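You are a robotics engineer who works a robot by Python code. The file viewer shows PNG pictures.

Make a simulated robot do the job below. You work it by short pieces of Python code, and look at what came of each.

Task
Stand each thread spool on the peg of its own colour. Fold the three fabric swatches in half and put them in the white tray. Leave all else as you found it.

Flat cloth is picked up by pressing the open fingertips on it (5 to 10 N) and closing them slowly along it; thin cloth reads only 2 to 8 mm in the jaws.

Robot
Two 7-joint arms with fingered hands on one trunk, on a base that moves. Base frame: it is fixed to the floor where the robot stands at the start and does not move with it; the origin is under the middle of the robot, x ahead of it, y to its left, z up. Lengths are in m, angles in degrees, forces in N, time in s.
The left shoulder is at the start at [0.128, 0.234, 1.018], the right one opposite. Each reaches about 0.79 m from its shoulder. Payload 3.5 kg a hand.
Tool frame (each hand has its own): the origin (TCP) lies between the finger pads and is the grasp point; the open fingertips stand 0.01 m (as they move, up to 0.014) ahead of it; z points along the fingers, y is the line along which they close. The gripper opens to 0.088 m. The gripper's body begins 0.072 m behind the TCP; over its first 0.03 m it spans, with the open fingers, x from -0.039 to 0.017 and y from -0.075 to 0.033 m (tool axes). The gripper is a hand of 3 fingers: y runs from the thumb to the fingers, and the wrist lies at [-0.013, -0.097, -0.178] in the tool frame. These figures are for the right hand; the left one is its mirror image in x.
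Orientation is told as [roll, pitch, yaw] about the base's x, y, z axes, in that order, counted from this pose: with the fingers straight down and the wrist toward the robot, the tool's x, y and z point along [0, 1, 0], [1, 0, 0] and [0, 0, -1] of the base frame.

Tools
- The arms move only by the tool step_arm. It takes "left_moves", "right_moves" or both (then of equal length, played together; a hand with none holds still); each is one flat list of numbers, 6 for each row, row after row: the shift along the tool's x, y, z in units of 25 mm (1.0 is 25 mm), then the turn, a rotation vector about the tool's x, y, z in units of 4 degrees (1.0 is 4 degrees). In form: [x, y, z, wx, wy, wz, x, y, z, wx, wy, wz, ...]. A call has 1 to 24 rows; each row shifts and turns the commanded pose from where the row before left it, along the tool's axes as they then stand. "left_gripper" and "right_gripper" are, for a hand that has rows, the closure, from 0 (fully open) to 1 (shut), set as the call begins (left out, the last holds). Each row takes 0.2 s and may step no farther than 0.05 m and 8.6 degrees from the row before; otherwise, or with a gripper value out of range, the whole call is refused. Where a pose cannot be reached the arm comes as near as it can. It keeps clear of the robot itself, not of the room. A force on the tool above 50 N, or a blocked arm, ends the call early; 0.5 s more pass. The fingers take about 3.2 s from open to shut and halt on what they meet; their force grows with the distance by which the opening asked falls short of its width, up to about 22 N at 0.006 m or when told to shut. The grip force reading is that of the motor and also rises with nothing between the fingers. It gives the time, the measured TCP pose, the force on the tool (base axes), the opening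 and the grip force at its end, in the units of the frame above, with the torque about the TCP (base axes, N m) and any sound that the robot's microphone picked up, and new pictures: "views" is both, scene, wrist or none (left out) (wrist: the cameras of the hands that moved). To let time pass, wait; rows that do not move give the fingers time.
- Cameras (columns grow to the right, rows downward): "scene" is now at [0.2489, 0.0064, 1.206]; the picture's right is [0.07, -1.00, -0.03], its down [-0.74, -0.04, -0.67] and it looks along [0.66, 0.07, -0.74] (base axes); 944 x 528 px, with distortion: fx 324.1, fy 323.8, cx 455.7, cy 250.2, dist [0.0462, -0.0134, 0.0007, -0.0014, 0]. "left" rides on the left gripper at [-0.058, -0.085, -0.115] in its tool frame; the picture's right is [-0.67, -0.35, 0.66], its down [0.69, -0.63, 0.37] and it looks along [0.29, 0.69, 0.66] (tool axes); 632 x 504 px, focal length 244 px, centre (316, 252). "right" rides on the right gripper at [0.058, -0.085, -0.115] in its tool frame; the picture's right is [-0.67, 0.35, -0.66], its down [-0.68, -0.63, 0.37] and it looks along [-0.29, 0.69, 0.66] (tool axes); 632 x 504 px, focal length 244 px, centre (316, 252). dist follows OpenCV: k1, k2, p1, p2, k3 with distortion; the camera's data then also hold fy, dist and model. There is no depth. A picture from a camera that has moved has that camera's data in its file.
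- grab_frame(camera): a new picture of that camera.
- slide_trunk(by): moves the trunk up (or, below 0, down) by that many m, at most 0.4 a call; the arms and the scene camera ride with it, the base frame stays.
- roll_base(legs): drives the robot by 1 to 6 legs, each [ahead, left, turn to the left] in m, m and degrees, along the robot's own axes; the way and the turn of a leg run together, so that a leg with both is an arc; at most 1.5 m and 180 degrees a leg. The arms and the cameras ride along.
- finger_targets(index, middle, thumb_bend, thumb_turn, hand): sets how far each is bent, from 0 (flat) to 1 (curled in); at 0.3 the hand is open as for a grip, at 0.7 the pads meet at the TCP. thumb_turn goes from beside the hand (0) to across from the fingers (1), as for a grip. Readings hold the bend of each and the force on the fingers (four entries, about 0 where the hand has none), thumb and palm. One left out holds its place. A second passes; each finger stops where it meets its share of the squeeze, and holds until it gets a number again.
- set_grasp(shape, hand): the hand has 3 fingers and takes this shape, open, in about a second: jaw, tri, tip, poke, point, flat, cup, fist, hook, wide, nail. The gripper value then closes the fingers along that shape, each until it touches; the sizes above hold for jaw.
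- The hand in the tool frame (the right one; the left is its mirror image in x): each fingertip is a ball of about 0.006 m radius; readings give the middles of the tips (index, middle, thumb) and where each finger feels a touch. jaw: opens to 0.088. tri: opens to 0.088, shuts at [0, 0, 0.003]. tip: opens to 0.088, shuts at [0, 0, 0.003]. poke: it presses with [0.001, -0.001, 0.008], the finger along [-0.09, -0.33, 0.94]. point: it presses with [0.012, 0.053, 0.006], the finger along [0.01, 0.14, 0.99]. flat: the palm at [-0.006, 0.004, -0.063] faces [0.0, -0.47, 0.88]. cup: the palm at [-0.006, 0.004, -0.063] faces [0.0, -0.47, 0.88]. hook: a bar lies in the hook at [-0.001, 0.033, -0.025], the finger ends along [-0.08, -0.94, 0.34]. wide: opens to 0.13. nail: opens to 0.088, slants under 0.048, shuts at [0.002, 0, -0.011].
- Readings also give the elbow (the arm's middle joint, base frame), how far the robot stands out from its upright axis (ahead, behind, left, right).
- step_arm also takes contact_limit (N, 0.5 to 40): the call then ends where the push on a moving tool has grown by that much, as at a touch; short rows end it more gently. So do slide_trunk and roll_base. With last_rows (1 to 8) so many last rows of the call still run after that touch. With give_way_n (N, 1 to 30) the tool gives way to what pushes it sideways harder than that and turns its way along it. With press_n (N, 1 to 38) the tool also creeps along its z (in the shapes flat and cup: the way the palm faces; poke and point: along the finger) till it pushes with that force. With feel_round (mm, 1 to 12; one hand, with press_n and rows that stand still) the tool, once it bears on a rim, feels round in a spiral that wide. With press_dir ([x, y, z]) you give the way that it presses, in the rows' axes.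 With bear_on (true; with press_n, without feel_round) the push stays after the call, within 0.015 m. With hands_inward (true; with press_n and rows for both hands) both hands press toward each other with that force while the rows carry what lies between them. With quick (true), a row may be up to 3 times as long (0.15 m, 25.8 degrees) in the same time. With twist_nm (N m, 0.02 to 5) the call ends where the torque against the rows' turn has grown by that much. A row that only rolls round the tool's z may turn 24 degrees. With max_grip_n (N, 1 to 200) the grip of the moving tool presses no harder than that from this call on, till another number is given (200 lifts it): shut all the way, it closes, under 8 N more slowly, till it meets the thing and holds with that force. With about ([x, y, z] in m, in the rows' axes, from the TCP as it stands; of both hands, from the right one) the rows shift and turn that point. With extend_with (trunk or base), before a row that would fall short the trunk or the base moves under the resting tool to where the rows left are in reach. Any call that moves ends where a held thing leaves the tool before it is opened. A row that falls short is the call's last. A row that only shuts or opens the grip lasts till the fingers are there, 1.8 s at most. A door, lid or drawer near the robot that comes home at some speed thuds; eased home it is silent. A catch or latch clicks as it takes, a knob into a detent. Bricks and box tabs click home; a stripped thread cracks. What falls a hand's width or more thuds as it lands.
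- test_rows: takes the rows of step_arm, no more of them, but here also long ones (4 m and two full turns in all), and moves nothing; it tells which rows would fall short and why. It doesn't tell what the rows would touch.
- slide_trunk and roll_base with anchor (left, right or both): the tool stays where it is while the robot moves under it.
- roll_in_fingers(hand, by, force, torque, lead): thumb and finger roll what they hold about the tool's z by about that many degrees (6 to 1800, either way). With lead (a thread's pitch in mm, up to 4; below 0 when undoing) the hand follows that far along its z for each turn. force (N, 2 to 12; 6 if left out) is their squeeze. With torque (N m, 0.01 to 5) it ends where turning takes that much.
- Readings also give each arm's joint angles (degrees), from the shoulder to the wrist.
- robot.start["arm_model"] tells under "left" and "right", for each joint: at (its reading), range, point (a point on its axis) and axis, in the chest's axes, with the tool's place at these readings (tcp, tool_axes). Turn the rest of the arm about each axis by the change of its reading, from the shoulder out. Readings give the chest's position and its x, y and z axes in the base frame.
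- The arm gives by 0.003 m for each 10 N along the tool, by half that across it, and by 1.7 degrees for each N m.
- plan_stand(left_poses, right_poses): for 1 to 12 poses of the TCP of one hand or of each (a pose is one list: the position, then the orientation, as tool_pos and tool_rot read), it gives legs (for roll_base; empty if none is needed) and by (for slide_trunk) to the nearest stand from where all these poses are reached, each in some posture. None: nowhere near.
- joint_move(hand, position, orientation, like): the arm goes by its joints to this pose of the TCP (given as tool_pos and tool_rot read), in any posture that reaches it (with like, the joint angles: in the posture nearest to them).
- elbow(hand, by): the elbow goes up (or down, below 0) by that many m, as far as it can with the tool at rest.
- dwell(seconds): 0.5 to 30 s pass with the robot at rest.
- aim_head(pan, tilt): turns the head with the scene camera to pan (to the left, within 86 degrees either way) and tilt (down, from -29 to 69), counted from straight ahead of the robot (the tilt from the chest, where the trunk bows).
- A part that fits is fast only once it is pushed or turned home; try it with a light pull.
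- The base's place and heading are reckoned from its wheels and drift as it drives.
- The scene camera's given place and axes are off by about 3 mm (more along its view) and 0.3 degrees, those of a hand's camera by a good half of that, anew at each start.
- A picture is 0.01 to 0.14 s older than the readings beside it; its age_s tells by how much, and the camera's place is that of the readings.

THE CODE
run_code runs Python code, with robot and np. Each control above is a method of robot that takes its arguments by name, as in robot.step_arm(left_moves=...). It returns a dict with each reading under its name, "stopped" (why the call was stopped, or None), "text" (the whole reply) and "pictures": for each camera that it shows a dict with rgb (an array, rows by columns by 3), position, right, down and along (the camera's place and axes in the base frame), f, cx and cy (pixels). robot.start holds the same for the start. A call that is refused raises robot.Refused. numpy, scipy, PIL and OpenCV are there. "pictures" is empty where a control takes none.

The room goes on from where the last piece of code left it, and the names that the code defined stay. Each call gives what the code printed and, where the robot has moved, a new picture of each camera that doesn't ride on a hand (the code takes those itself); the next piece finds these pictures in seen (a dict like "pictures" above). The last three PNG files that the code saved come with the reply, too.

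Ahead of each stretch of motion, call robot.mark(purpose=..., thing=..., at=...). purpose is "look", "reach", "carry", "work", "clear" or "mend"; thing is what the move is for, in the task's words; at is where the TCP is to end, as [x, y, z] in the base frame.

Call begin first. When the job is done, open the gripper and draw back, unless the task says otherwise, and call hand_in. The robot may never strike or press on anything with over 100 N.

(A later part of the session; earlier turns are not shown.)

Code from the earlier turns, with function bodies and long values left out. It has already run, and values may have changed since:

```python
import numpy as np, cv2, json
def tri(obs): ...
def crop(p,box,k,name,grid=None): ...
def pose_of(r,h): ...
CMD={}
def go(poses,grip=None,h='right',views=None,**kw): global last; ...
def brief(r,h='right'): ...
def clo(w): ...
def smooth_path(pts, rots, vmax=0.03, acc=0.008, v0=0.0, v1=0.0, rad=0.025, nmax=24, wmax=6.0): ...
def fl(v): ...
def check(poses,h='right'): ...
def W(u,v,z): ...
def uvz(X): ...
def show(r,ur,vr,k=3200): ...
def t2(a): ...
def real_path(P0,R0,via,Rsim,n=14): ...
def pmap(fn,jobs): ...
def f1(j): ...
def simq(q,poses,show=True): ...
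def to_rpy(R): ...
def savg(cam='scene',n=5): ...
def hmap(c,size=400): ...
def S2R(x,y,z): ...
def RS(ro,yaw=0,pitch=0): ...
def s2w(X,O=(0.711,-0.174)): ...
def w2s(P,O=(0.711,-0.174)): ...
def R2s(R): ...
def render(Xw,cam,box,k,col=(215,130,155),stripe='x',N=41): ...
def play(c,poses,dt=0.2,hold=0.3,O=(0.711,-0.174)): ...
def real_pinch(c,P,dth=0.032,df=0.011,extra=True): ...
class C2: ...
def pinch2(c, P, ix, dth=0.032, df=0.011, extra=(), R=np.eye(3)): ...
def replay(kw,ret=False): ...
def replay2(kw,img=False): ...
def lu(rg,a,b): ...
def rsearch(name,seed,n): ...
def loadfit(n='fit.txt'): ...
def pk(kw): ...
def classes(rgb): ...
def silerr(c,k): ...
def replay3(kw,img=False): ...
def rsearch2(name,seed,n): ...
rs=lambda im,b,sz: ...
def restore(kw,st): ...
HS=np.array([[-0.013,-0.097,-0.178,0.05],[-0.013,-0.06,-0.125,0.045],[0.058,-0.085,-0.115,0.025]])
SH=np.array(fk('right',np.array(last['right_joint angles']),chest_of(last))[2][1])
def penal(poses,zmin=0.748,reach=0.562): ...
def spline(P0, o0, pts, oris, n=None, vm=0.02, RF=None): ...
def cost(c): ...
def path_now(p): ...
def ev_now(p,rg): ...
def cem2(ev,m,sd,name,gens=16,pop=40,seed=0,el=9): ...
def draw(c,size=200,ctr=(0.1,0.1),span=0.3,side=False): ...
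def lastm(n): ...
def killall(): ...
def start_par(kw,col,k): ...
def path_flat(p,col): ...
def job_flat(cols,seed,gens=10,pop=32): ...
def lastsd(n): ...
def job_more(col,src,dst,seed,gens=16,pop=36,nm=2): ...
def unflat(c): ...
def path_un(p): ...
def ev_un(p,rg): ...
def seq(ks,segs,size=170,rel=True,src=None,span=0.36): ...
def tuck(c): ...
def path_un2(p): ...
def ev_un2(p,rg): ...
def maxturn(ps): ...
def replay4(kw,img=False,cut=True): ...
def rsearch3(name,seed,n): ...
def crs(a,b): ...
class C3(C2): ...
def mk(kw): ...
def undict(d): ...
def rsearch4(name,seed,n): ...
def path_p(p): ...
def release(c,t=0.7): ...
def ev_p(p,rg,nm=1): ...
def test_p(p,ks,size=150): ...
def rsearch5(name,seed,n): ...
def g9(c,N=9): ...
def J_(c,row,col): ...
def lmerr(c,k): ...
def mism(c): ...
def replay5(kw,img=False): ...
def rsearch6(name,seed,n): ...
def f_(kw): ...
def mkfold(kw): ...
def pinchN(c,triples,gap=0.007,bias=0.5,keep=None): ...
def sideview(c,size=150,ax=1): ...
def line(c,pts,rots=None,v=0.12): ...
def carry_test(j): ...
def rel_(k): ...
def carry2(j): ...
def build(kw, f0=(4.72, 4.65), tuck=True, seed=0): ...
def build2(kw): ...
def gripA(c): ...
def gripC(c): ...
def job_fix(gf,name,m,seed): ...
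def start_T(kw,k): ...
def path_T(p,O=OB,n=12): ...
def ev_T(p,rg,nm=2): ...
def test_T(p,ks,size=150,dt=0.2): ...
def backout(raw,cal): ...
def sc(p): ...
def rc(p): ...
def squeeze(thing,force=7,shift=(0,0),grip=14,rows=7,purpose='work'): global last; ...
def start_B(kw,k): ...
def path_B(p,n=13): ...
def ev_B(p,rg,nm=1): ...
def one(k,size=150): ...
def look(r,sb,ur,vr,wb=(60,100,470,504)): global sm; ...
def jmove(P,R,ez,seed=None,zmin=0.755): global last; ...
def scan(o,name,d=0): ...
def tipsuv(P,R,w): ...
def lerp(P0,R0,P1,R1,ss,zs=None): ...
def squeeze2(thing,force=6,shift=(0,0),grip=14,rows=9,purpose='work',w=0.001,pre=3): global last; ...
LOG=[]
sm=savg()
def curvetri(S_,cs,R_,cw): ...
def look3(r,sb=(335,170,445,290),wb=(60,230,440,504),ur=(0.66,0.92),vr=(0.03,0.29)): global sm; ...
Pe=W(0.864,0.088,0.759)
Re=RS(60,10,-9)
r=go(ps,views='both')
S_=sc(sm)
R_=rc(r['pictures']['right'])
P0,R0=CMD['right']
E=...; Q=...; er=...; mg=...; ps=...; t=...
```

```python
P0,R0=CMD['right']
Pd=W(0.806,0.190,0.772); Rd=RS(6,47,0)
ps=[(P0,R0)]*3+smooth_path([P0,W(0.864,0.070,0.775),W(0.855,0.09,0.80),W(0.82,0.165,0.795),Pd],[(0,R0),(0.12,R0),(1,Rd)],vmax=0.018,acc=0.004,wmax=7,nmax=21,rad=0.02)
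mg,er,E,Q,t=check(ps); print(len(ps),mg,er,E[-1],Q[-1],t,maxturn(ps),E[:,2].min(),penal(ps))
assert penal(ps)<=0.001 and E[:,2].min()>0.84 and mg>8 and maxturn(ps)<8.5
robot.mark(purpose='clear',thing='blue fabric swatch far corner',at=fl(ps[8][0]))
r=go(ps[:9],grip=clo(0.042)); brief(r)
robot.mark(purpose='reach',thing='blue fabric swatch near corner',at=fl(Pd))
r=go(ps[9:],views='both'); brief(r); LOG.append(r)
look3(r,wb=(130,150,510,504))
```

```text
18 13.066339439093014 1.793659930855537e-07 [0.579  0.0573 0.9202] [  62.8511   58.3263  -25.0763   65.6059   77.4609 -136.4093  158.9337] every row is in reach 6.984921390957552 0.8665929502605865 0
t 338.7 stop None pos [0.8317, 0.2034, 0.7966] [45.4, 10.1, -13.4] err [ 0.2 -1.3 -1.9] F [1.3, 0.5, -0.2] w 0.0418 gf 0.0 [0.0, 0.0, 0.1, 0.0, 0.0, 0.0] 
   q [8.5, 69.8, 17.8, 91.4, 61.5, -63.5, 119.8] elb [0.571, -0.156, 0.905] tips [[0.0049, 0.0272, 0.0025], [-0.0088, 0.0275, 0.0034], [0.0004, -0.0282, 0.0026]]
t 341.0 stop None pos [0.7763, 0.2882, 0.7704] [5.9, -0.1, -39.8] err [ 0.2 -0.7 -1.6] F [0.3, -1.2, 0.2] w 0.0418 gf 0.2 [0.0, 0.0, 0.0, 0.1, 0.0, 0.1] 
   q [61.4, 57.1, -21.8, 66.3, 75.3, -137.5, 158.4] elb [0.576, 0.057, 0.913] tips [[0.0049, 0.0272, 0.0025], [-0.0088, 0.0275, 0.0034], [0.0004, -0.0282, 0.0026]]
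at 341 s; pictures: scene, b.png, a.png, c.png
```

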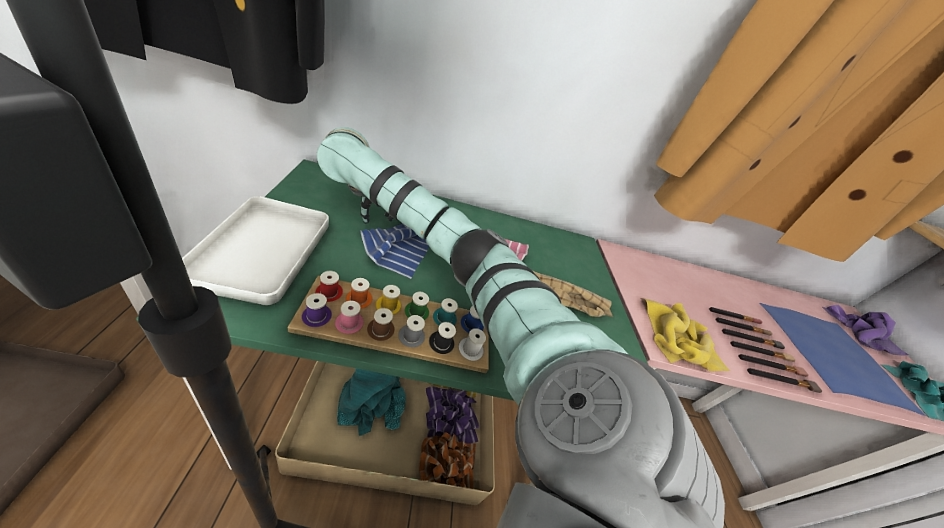

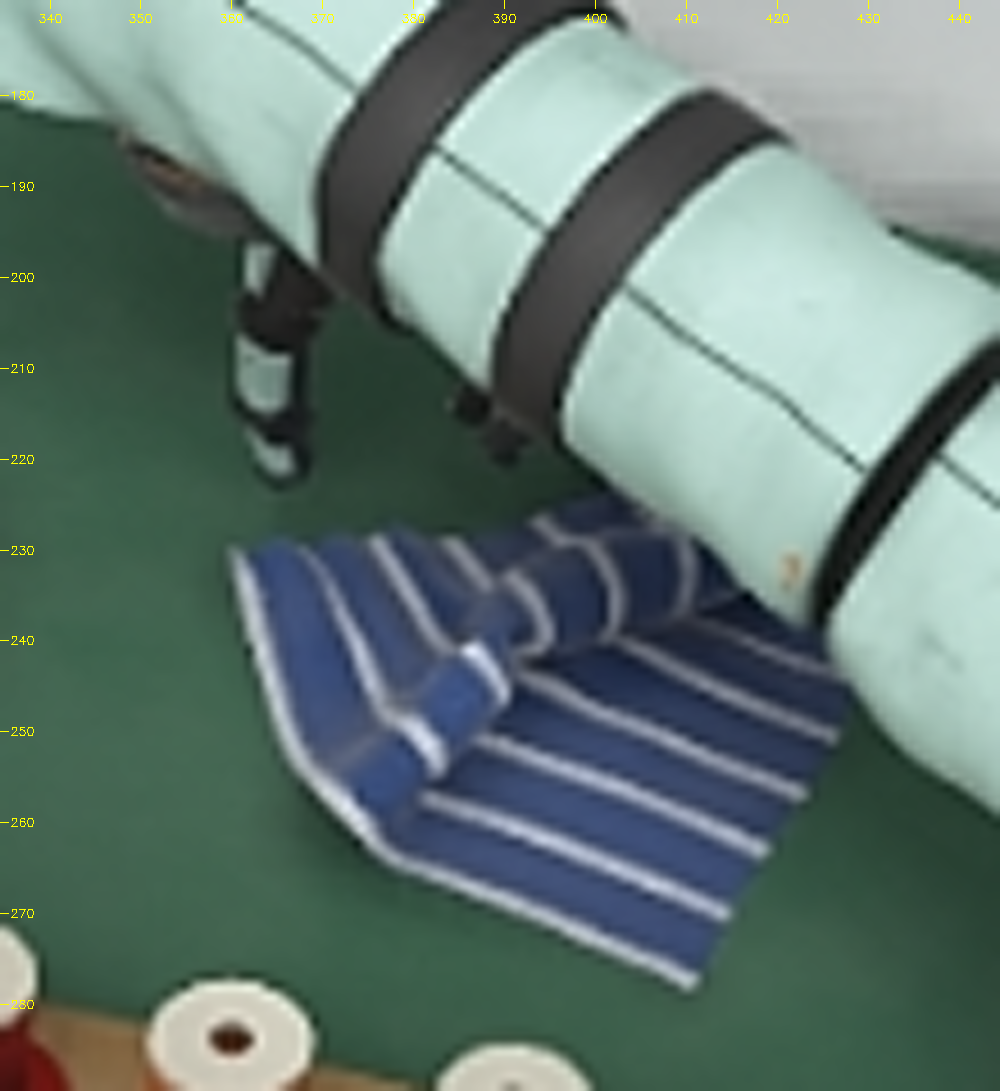

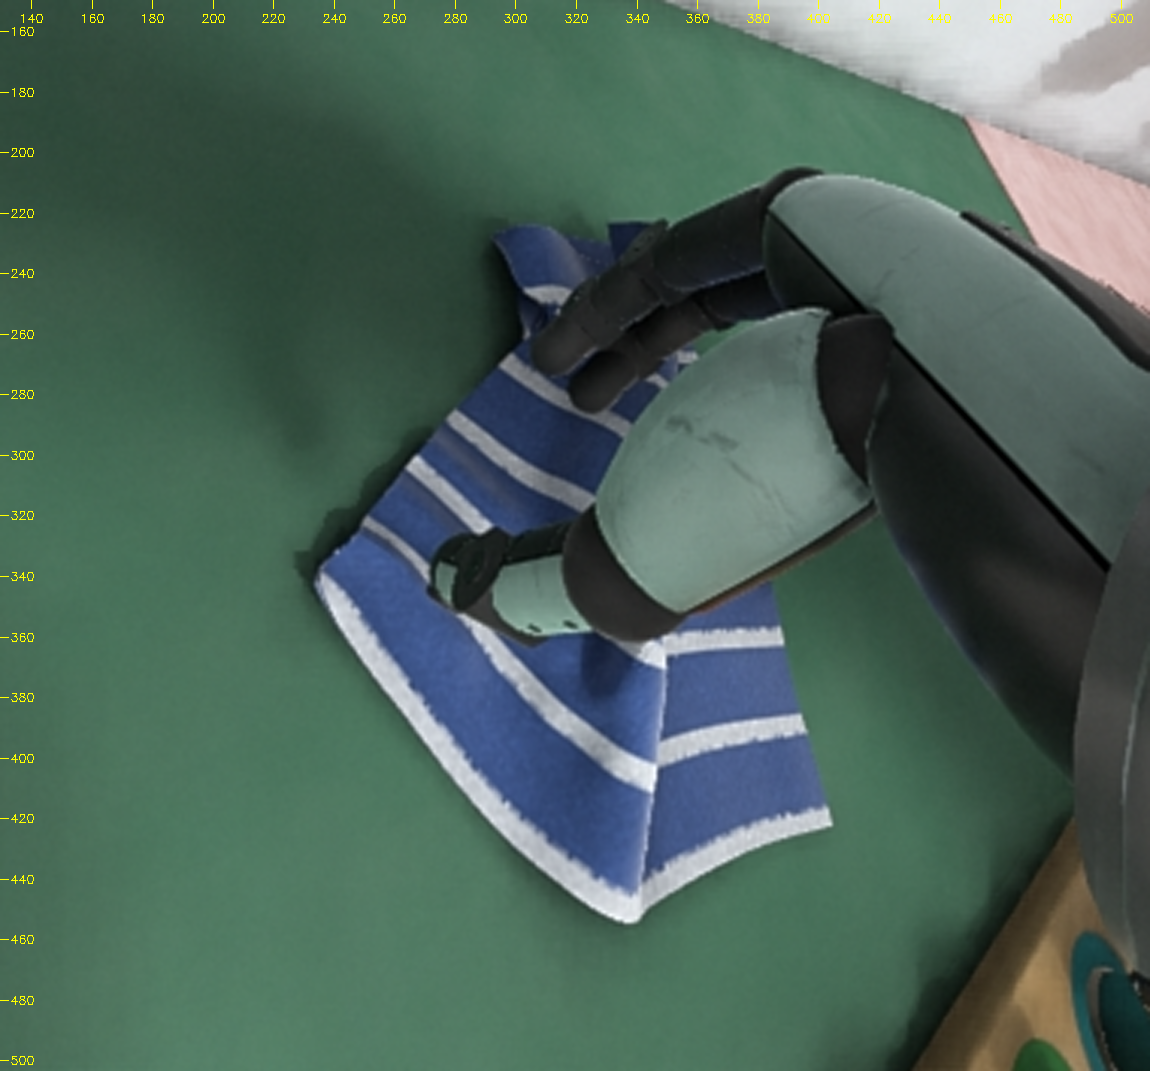

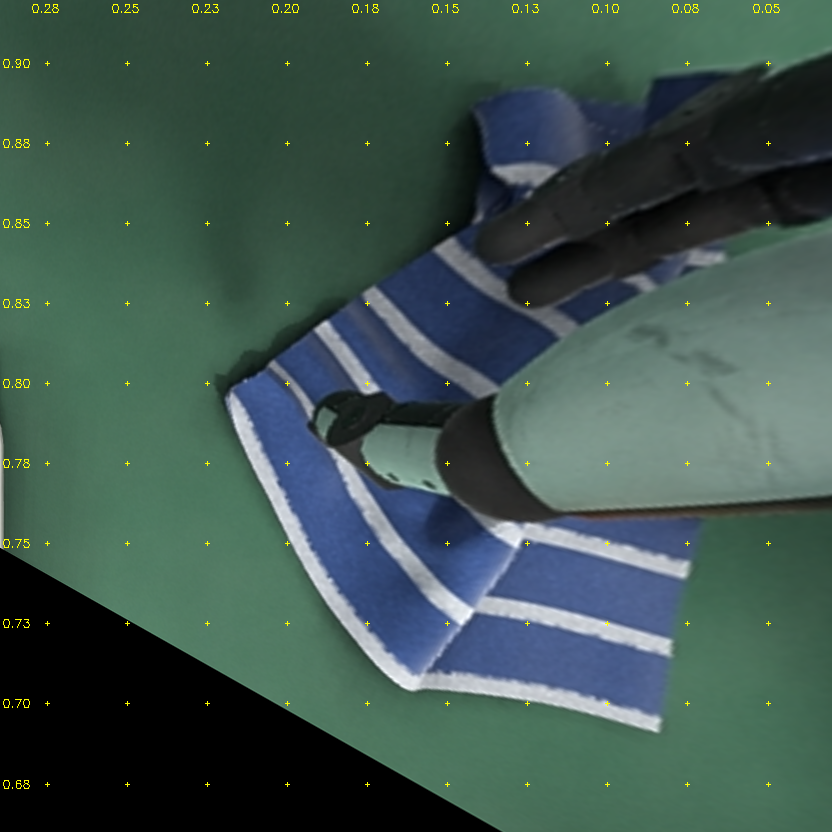

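```python
S_=sc(sm); R_=rc(r['pictures']['right'])
for a,b in [((360,229.7),(233.5,340)),((367.5,230),(250,322)),((375.5,229),(265,302)),((384,228.8),(279,287)),((393.3,226.8),(296,268)),((377,264),(338,454)),((411.3,278.3),(404.5,422))]:
    X,e=tri([(S_,np.array(a)),(R_,np.array(b))]); print(np.round(uvz(X),4),e)
o=curvetri(S_,[(367.5,230),(371,236),(374,243),(377,248),(381,251),(382.5,255)],R_,[(250,322),(265,334),(290,361),(310,382),(330,397),(345,406)]); print(o.round(3))
Pg=W(0.8075,0.1865,0.737); Rg=RS(4,51,0)
print(tipsuv(Pg,Rg,0.0425))
```

```text
[0.7961 0.2225 0.7272] [array([ 0.5, -0.2]), array([-1.5,  1.4])]
[0.8054 0.2077 0.7242] [array([ 0.5, -0.2]), array([-1.3,  1.3])]
[0.8176 0.1922 0.7231] [array([ 0.5, -0.3]), array([-1.2,  1.3])]
[0.8287 0.1748 0.7208] [array([ 0.3, -0.2]), array([-0.7,  0.8])]
[0.8425 0.1552 0.7238] [array([ 0.5, -0.5]), array([-1.1,  1.5])]
[0.7052 0.1613 0.7214] [array([-0.6,  0.2]), array([ 1.2, -1.8])]
[0.6904 0.0829 0.7202] [array([ 0.2, -0.1]), array([-0.2,  0.4])]
[[0.815 0.179 0.664 0.   ]
 [0.799 0.172 0.676 0.   ]
 [0.772 0.17  0.703 0.   ]
 [0.754 0.168 0.72  0.   ]
 [0.74  0.161 0.729 0.2  ]
 [0.732 0.159 0.738 4.1  ]]
[array([0.8284, 0.169 , 0.7344]), array([0.8178, 0.1598, 0.7334]), array([0.7905, 0.2078, 0.735 ])]
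at 341 s; pictures: none, as the robot has not moved
```

```python
P0,R0=CMD['right']
Pg=W(0.8068,0.1878,0.739); Rg=RS(4,51,0)
ps=lerp(P0,R0,Pg,Rg,[0.25,0.6,0.88,1,1],[0.1,0.35,0.65,0.9,1])
mg,er,E,Q,t=check(ps); print(len(ps),mg,er,E[-1],Q[-1],t,maxturn(ps),E[:,2].min(),penal(ps))
assert mg>5
robot.mark(purpose='reach',thing='blue fabric swatch near corner',at=fl(Pg))
r=go(ps,views='both'); brief(r); LOG.append(r)
show(r,(0.72,0.89),(0.08,0.25),k=4800); crop(r['pictures']['right'],(180,180,440,420),4,'a.png',20)
print(np.round([uvz(np.array(r['right_tool_pos'])+pose_of(r,'right')[1]@np.array(t)) for t in r['right_fingertips']],4))
```

```text
5 12.750737471878665 1.2567201155740803e-07 [0.5685 0.072  0.9062] [  62.8728   54.0228  -23.9415   58.6338   72.5279 -134.2559  158.2676] every row is in reach 1.5651840029455646 0.9061810356395824 0
t 342.3 stop None pos [0.7773, 0.2859, 0.7371] [4.0, 0.2, -43.7] err [ 0.2 -0.9 -1.9] F [0.5, -0.4, -0.6] w 0.0418 gf 0.2 [0.0, 0.0, 0.0, 0.1, 0.0, 0.1] 
   q [62.3, 54.0, -23.5, 59.1, 72.0, -133.7, 157.9] elb [0.568, 0.069, 0.905] tips [[0.0049, 0.0272, 0.0025], [-0.0088, 0.0275, 0.0034], [0.0004, -0.0282, 0.0026]]
[[0.8279 0.169  0.7349]
 [0.8176 0.1602 0.733 ]
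 [0.7895 0.2091 0.7346]]
at 342 s; pictures: scene, c.png, b.png, a.png
```

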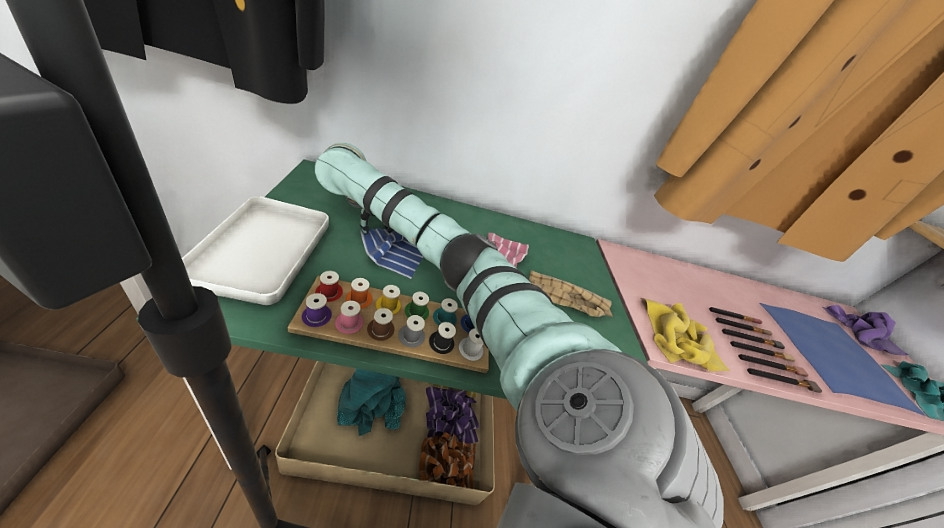

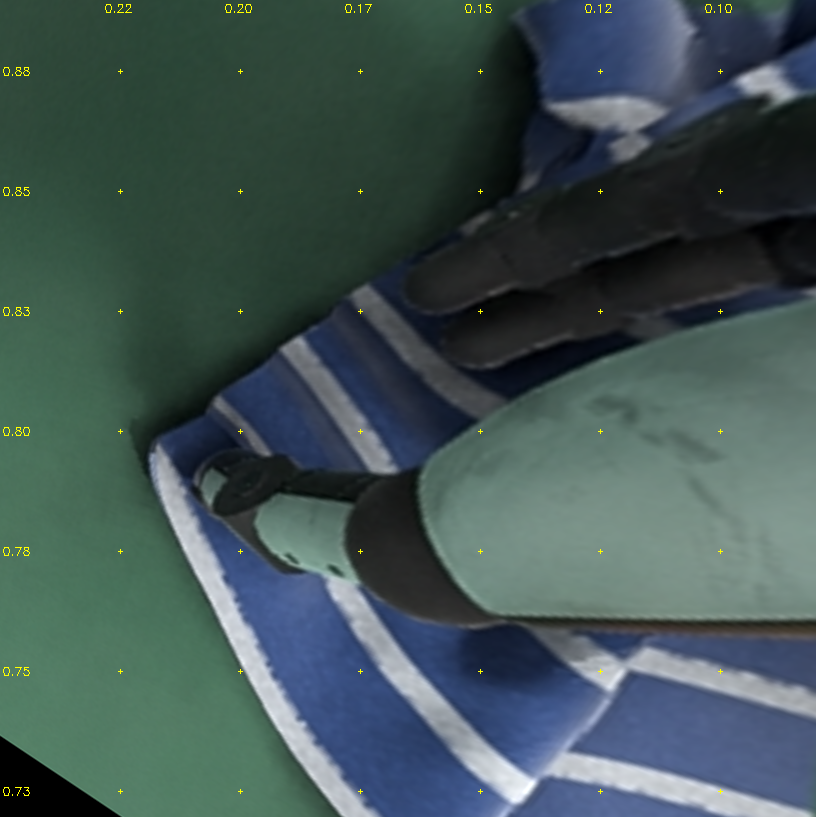

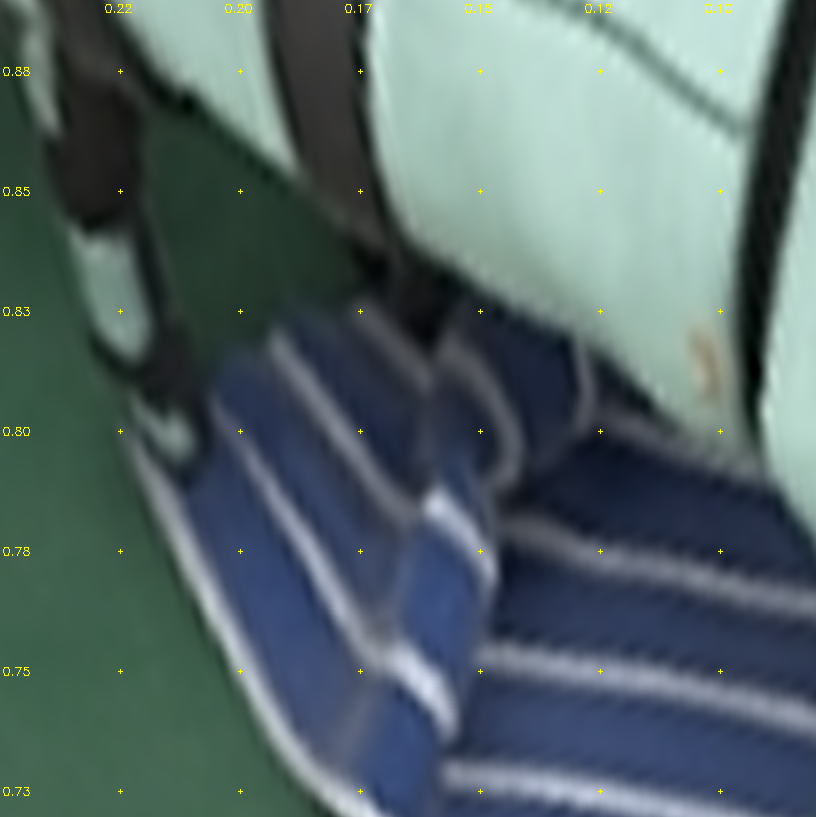

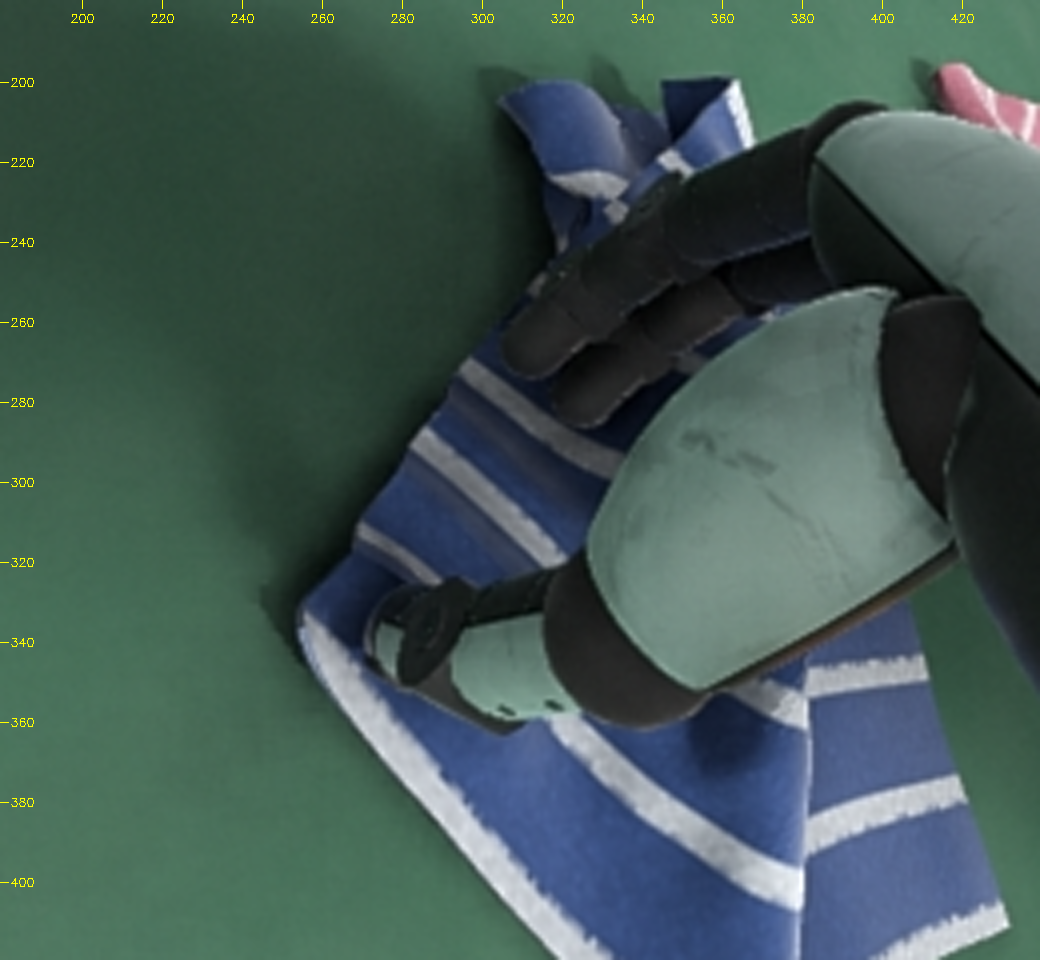

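```python
r=squeeze2('blue fabric swatch near corner',force=6,shift=(0.0,0.001),rows=9,w=0.001); LOG.append(r)
show(r,(0.68,0.91),(0.04,0.27),k=3600); crop(r['pictures']['right'],(200,180,460,460),3.8,'a.png',20)
```

```text
pressed at z 0.7314 [0.7, -0.2, 1.8]
t 346.7 stop None pos [0.7768, 0.2889, 0.7304] [4.1, 0.0, -43.6] err [0.  0.  2.6] F [-0.7, 2.6, 5.7] w 0.0091 gf 13.8 [0.1, 0.1, 0.0, 0.0, 0.0, 0.0] 
   q [62.7, 53.3, -24.3, 57.4, 70.3, -131.4, 156.7] elb [0.566, 0.073, 0.903] tips [[0.0015, 0.0028, 0.0034], [-0.0079, 0.0183, 0.0007], [-0.0026, -0.0081, 0.0017]]
at 347 s; pictures: scene, c.png, b.png, a.png
```

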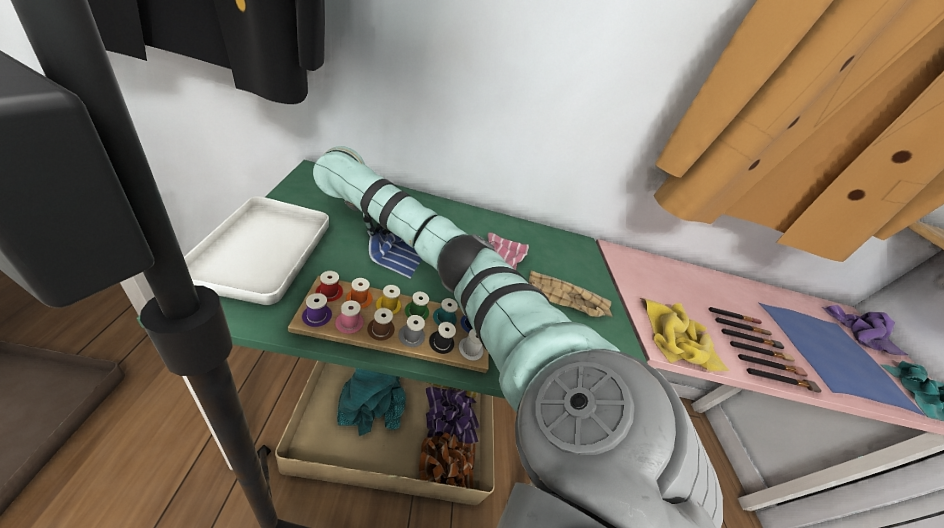

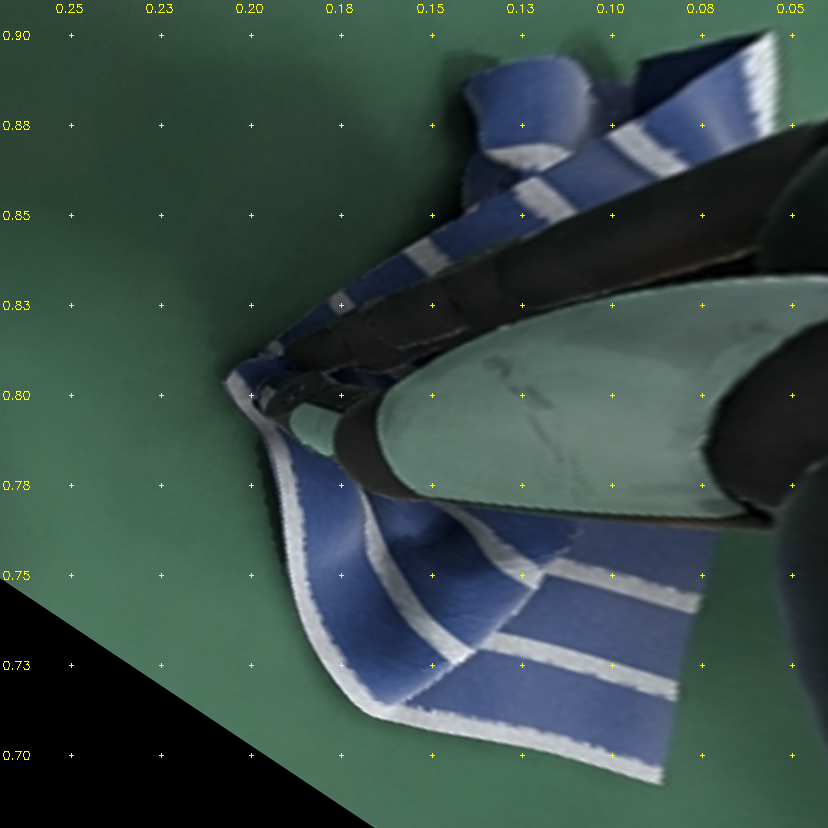

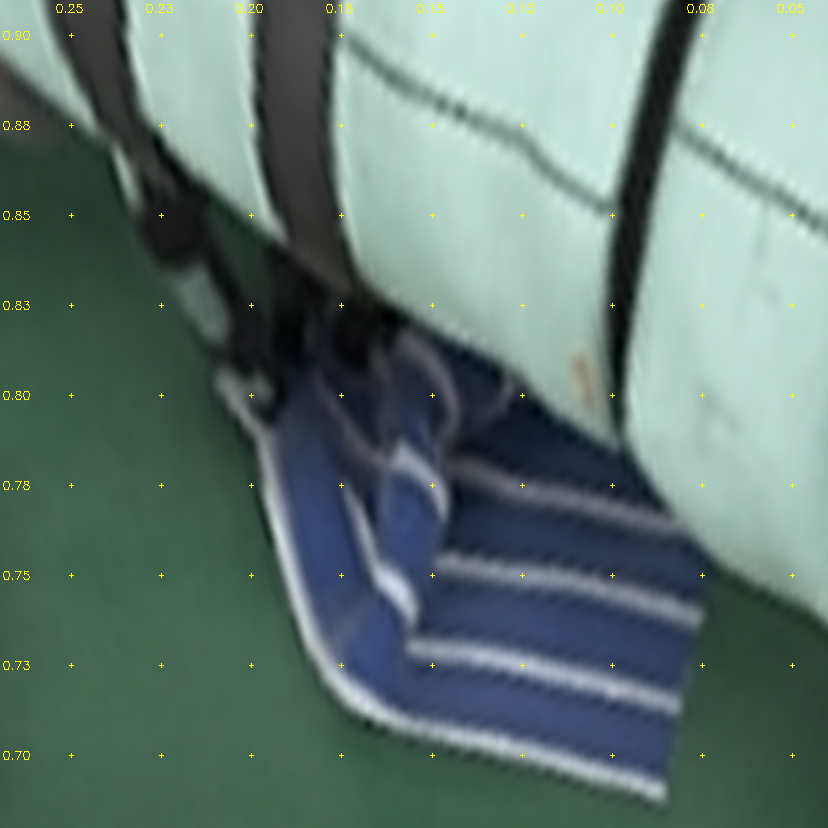

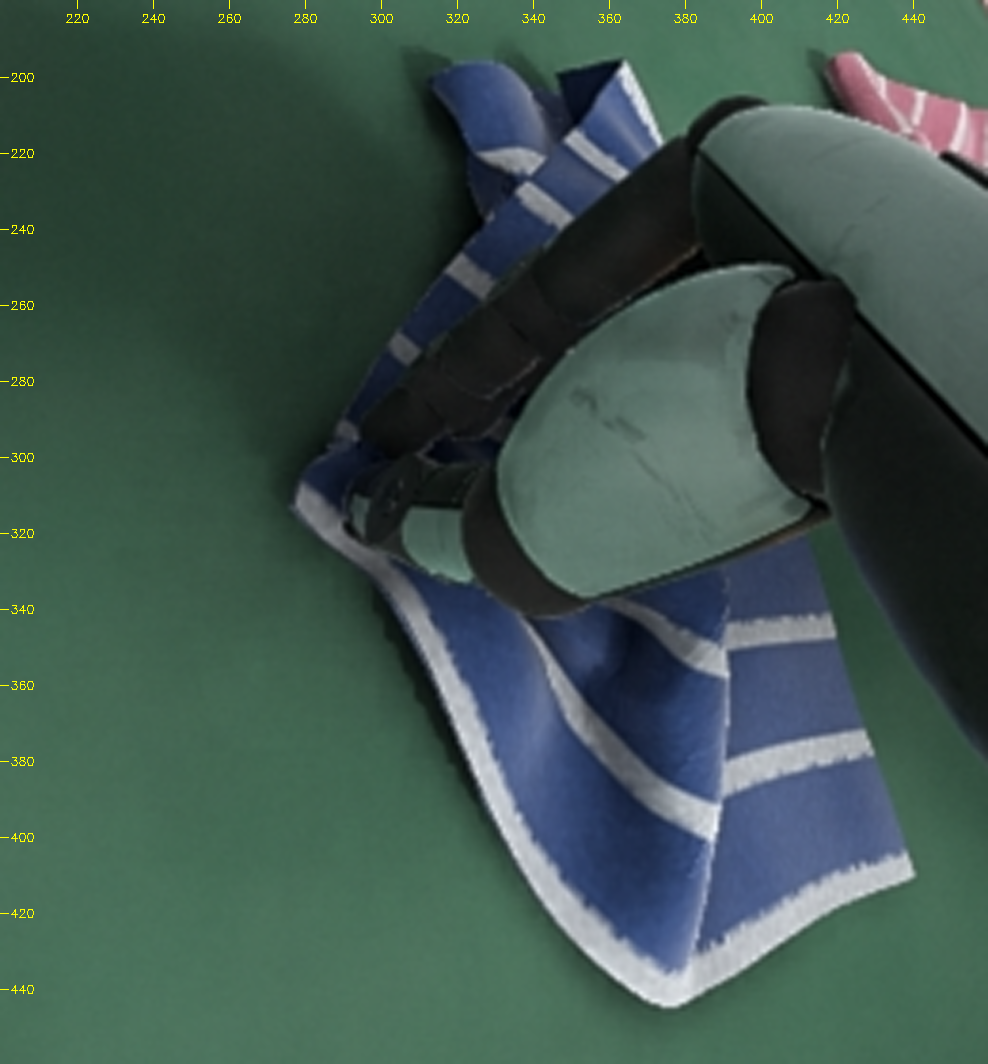

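```python
P0,R0=CMD['right']
Pe=W(0.760,0.160,0.796); Re=RS(38,18,0)
ps=smooth_path([P0,W(0.802,0.190,0.745),W(0.783,0.182,0.780),Pe],[(0,R0),(0.1,R0),(1,Re)],vmax=0.011,acc=0.002)
mg,er,E,Q,t=check(ps); print(len(ps),mg,er,E[-1],Q[-1],t,maxturn(ps),E[:,2].min(),penal(ps[3:]))
assert mg>5 and E[:,2].min()>0.86
robot.mark(purpose='work',thing='fold blue fabric swatch in half',at=fl(Pe))
r=go(ps,views='both'); brief(r); LOG.append(r)
look3(r,wb=(130,150,510,504))
```

```text
15 13.534480531643851 2.3836626551922e-07 [ 0.5843 -0.1344  0.9294] [ 14.6498  76.1394   0.8869 110.8048  52.1784 -82.1445 145.0286] every row is in reach 5.638285536861086 0.9004982874727143 0
t 349.9 stop stopped in row 15 (right hand): the held thing left the tool; the commanded pose is now the measured one pos [0.7341, 0.2521, 0.7954] [37.6, 0.1, -10.8] err [0. 0. 0.] F [0.2, 0.2, -0.4] w 0.0007 gf 0.0 [0.0, 0.1, 0.1, 0.1, 0.0, 0.0] 
   q [14.6, 76.5, 0.7, 111.1, 52.4, -82.4, 145.4] elb [0.586, -0.135, 0.93] tips [[0.004, -0.0036, 0.0015], [-0.0085, 0.0158, 0.0033], [-0.0042, 0.0039, -0.0004]]
   | stopped in row 15 (right hand): the held thing left the tool; the commanded pose is now the measured one
at 350 s; pictures: scene, b.png, a.png, c.png
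```

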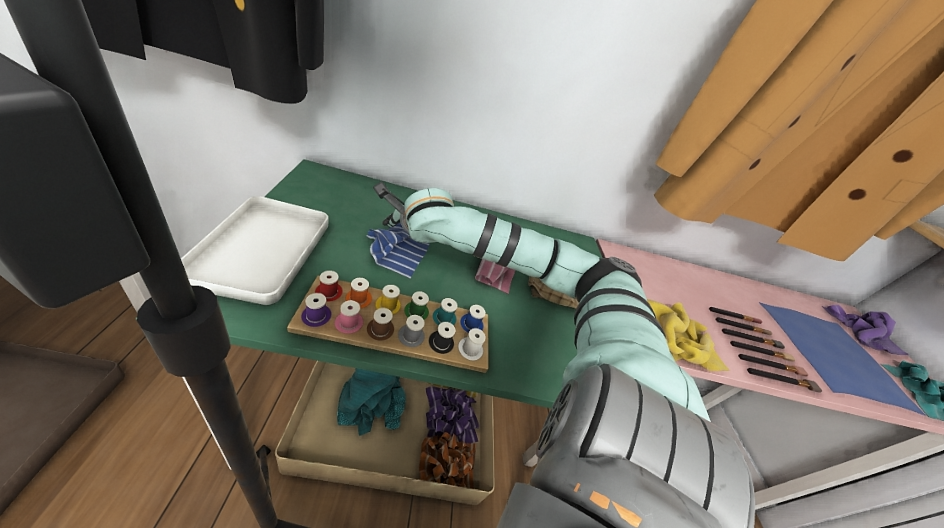

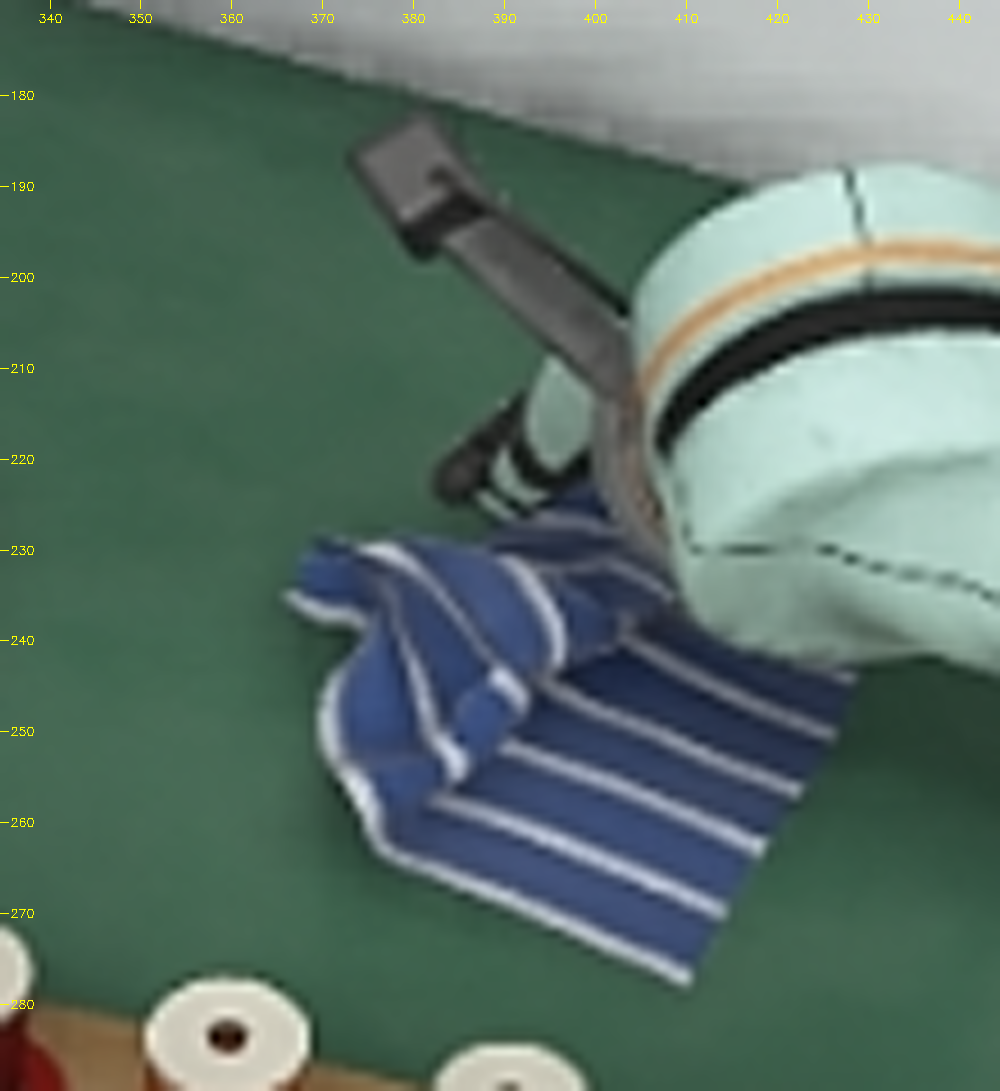

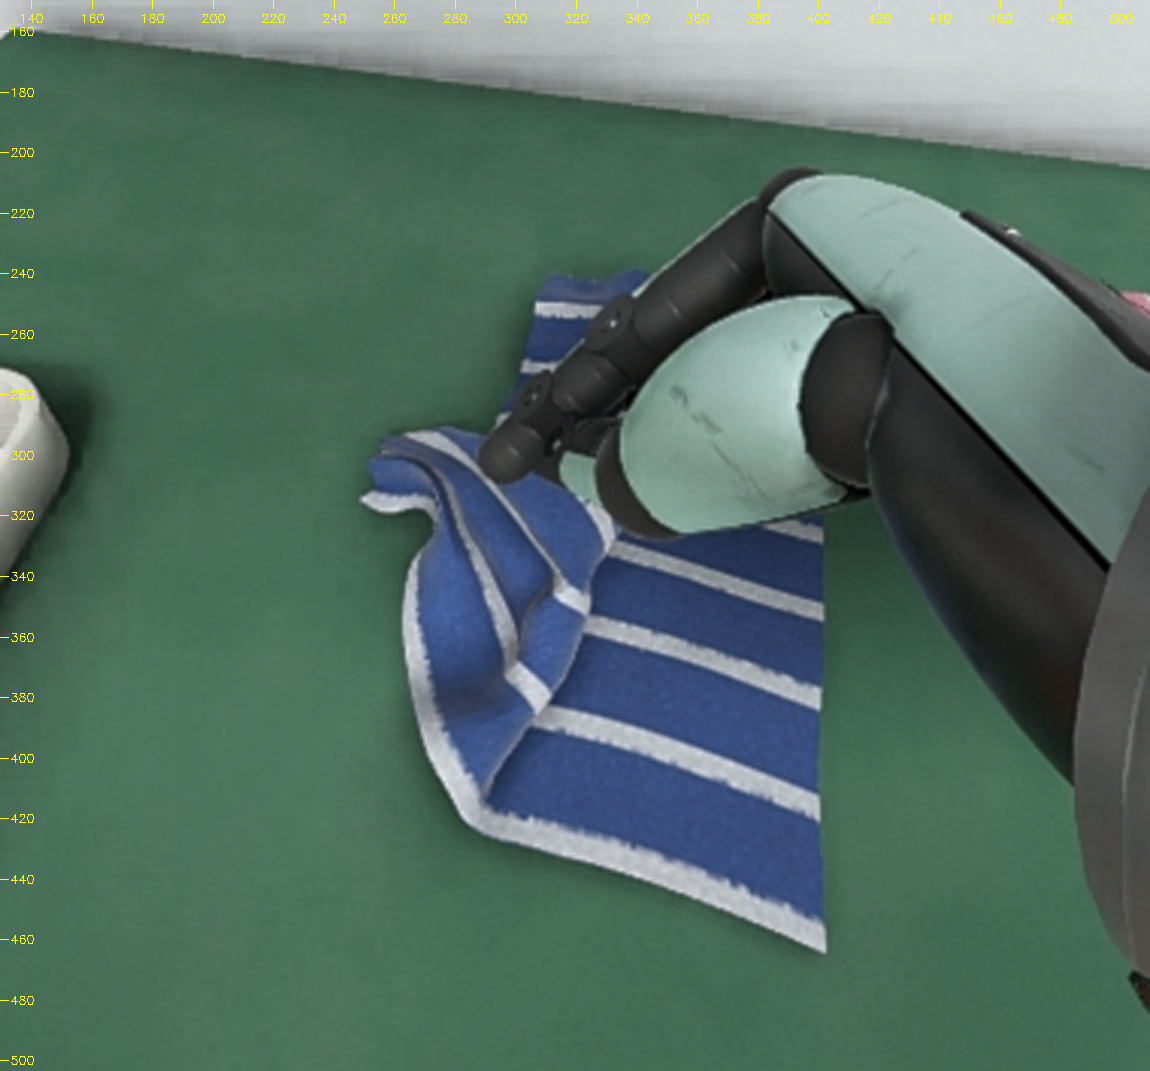

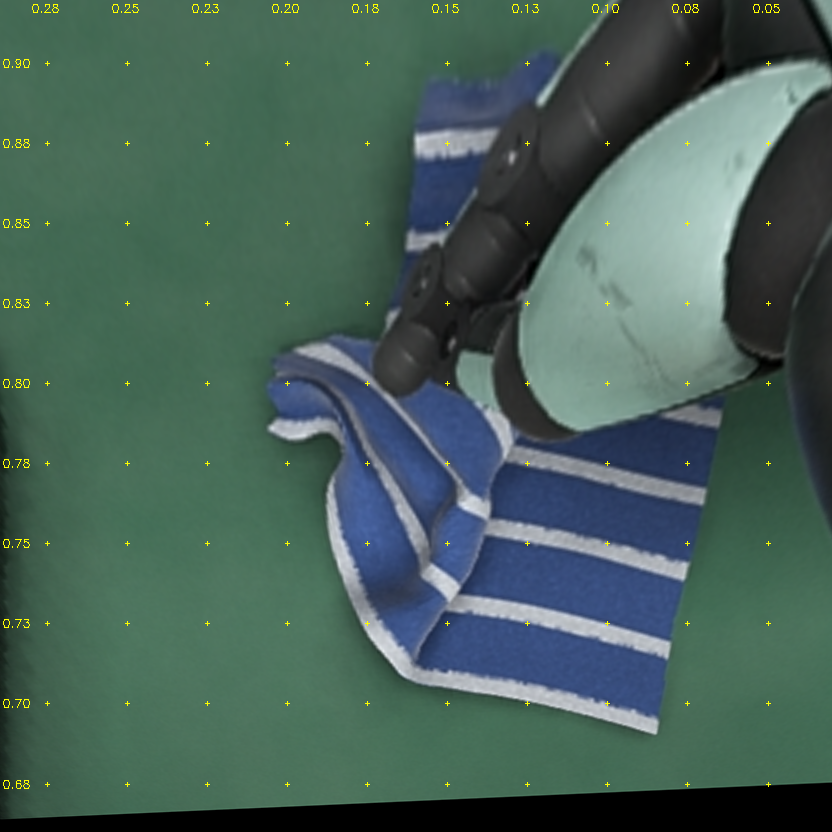

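```python
P0,R0=CMD['right']
Pe=W(0.862,0.075,0.80); Re=RS(28,0,-5)
ps=smooth_path([P0,Pe],[(0,R0),(1,Re)],vmax=0.02,acc=0.005)
mg,er,E,Q,t=check(ps); print(len(ps),mg,er,E[-1],Q[-1],t,maxturn(ps),E[:,2].min(),penal(ps))
assert mg>5 and E[:,2].min()>0.86
robot.mark(purpose='reach',thing='blue fabric swatch far end',at=fl(Pe))
r=go(ps,grip=clo(0.045),views='both'); brief(r); LOG.append(r)
look3(r,wb=(60,200,440,504))
```

```text
11 27.67762734789136 2.1997516907966444e-07 [ 0.5913 -0.1469  0.9823] [  8.9255  86.2643   6.8457  78.9806  88.0796 -55.0316  79.7971] every row is in reach 3.068677585507372 0.9324175294380345 0
t 352.5 stop None pos [0.8462, 0.1816, 0.7999] [27.8, 5.1, 7.2] err [ 0.3 -0.2 -0.1] F [-0.2, 0.9, 0.1] w 0.0442 gf 0.0 [0.1, 0.0, 0.0, 0.0, 0.0, 0.1] 
   q [9.1, 85.4, 7.8, 79.0, 87.5, -56.0, 79.7] elb [0.591, -0.147, 0.978] tips [[0.005, 0.029, 0.0037], [-0.0087, 0.028, 0.0031], [0.0008, -0.0286, 0.0031]]
at 352 s; pictures: scene, b.png, a.png, c.png
```

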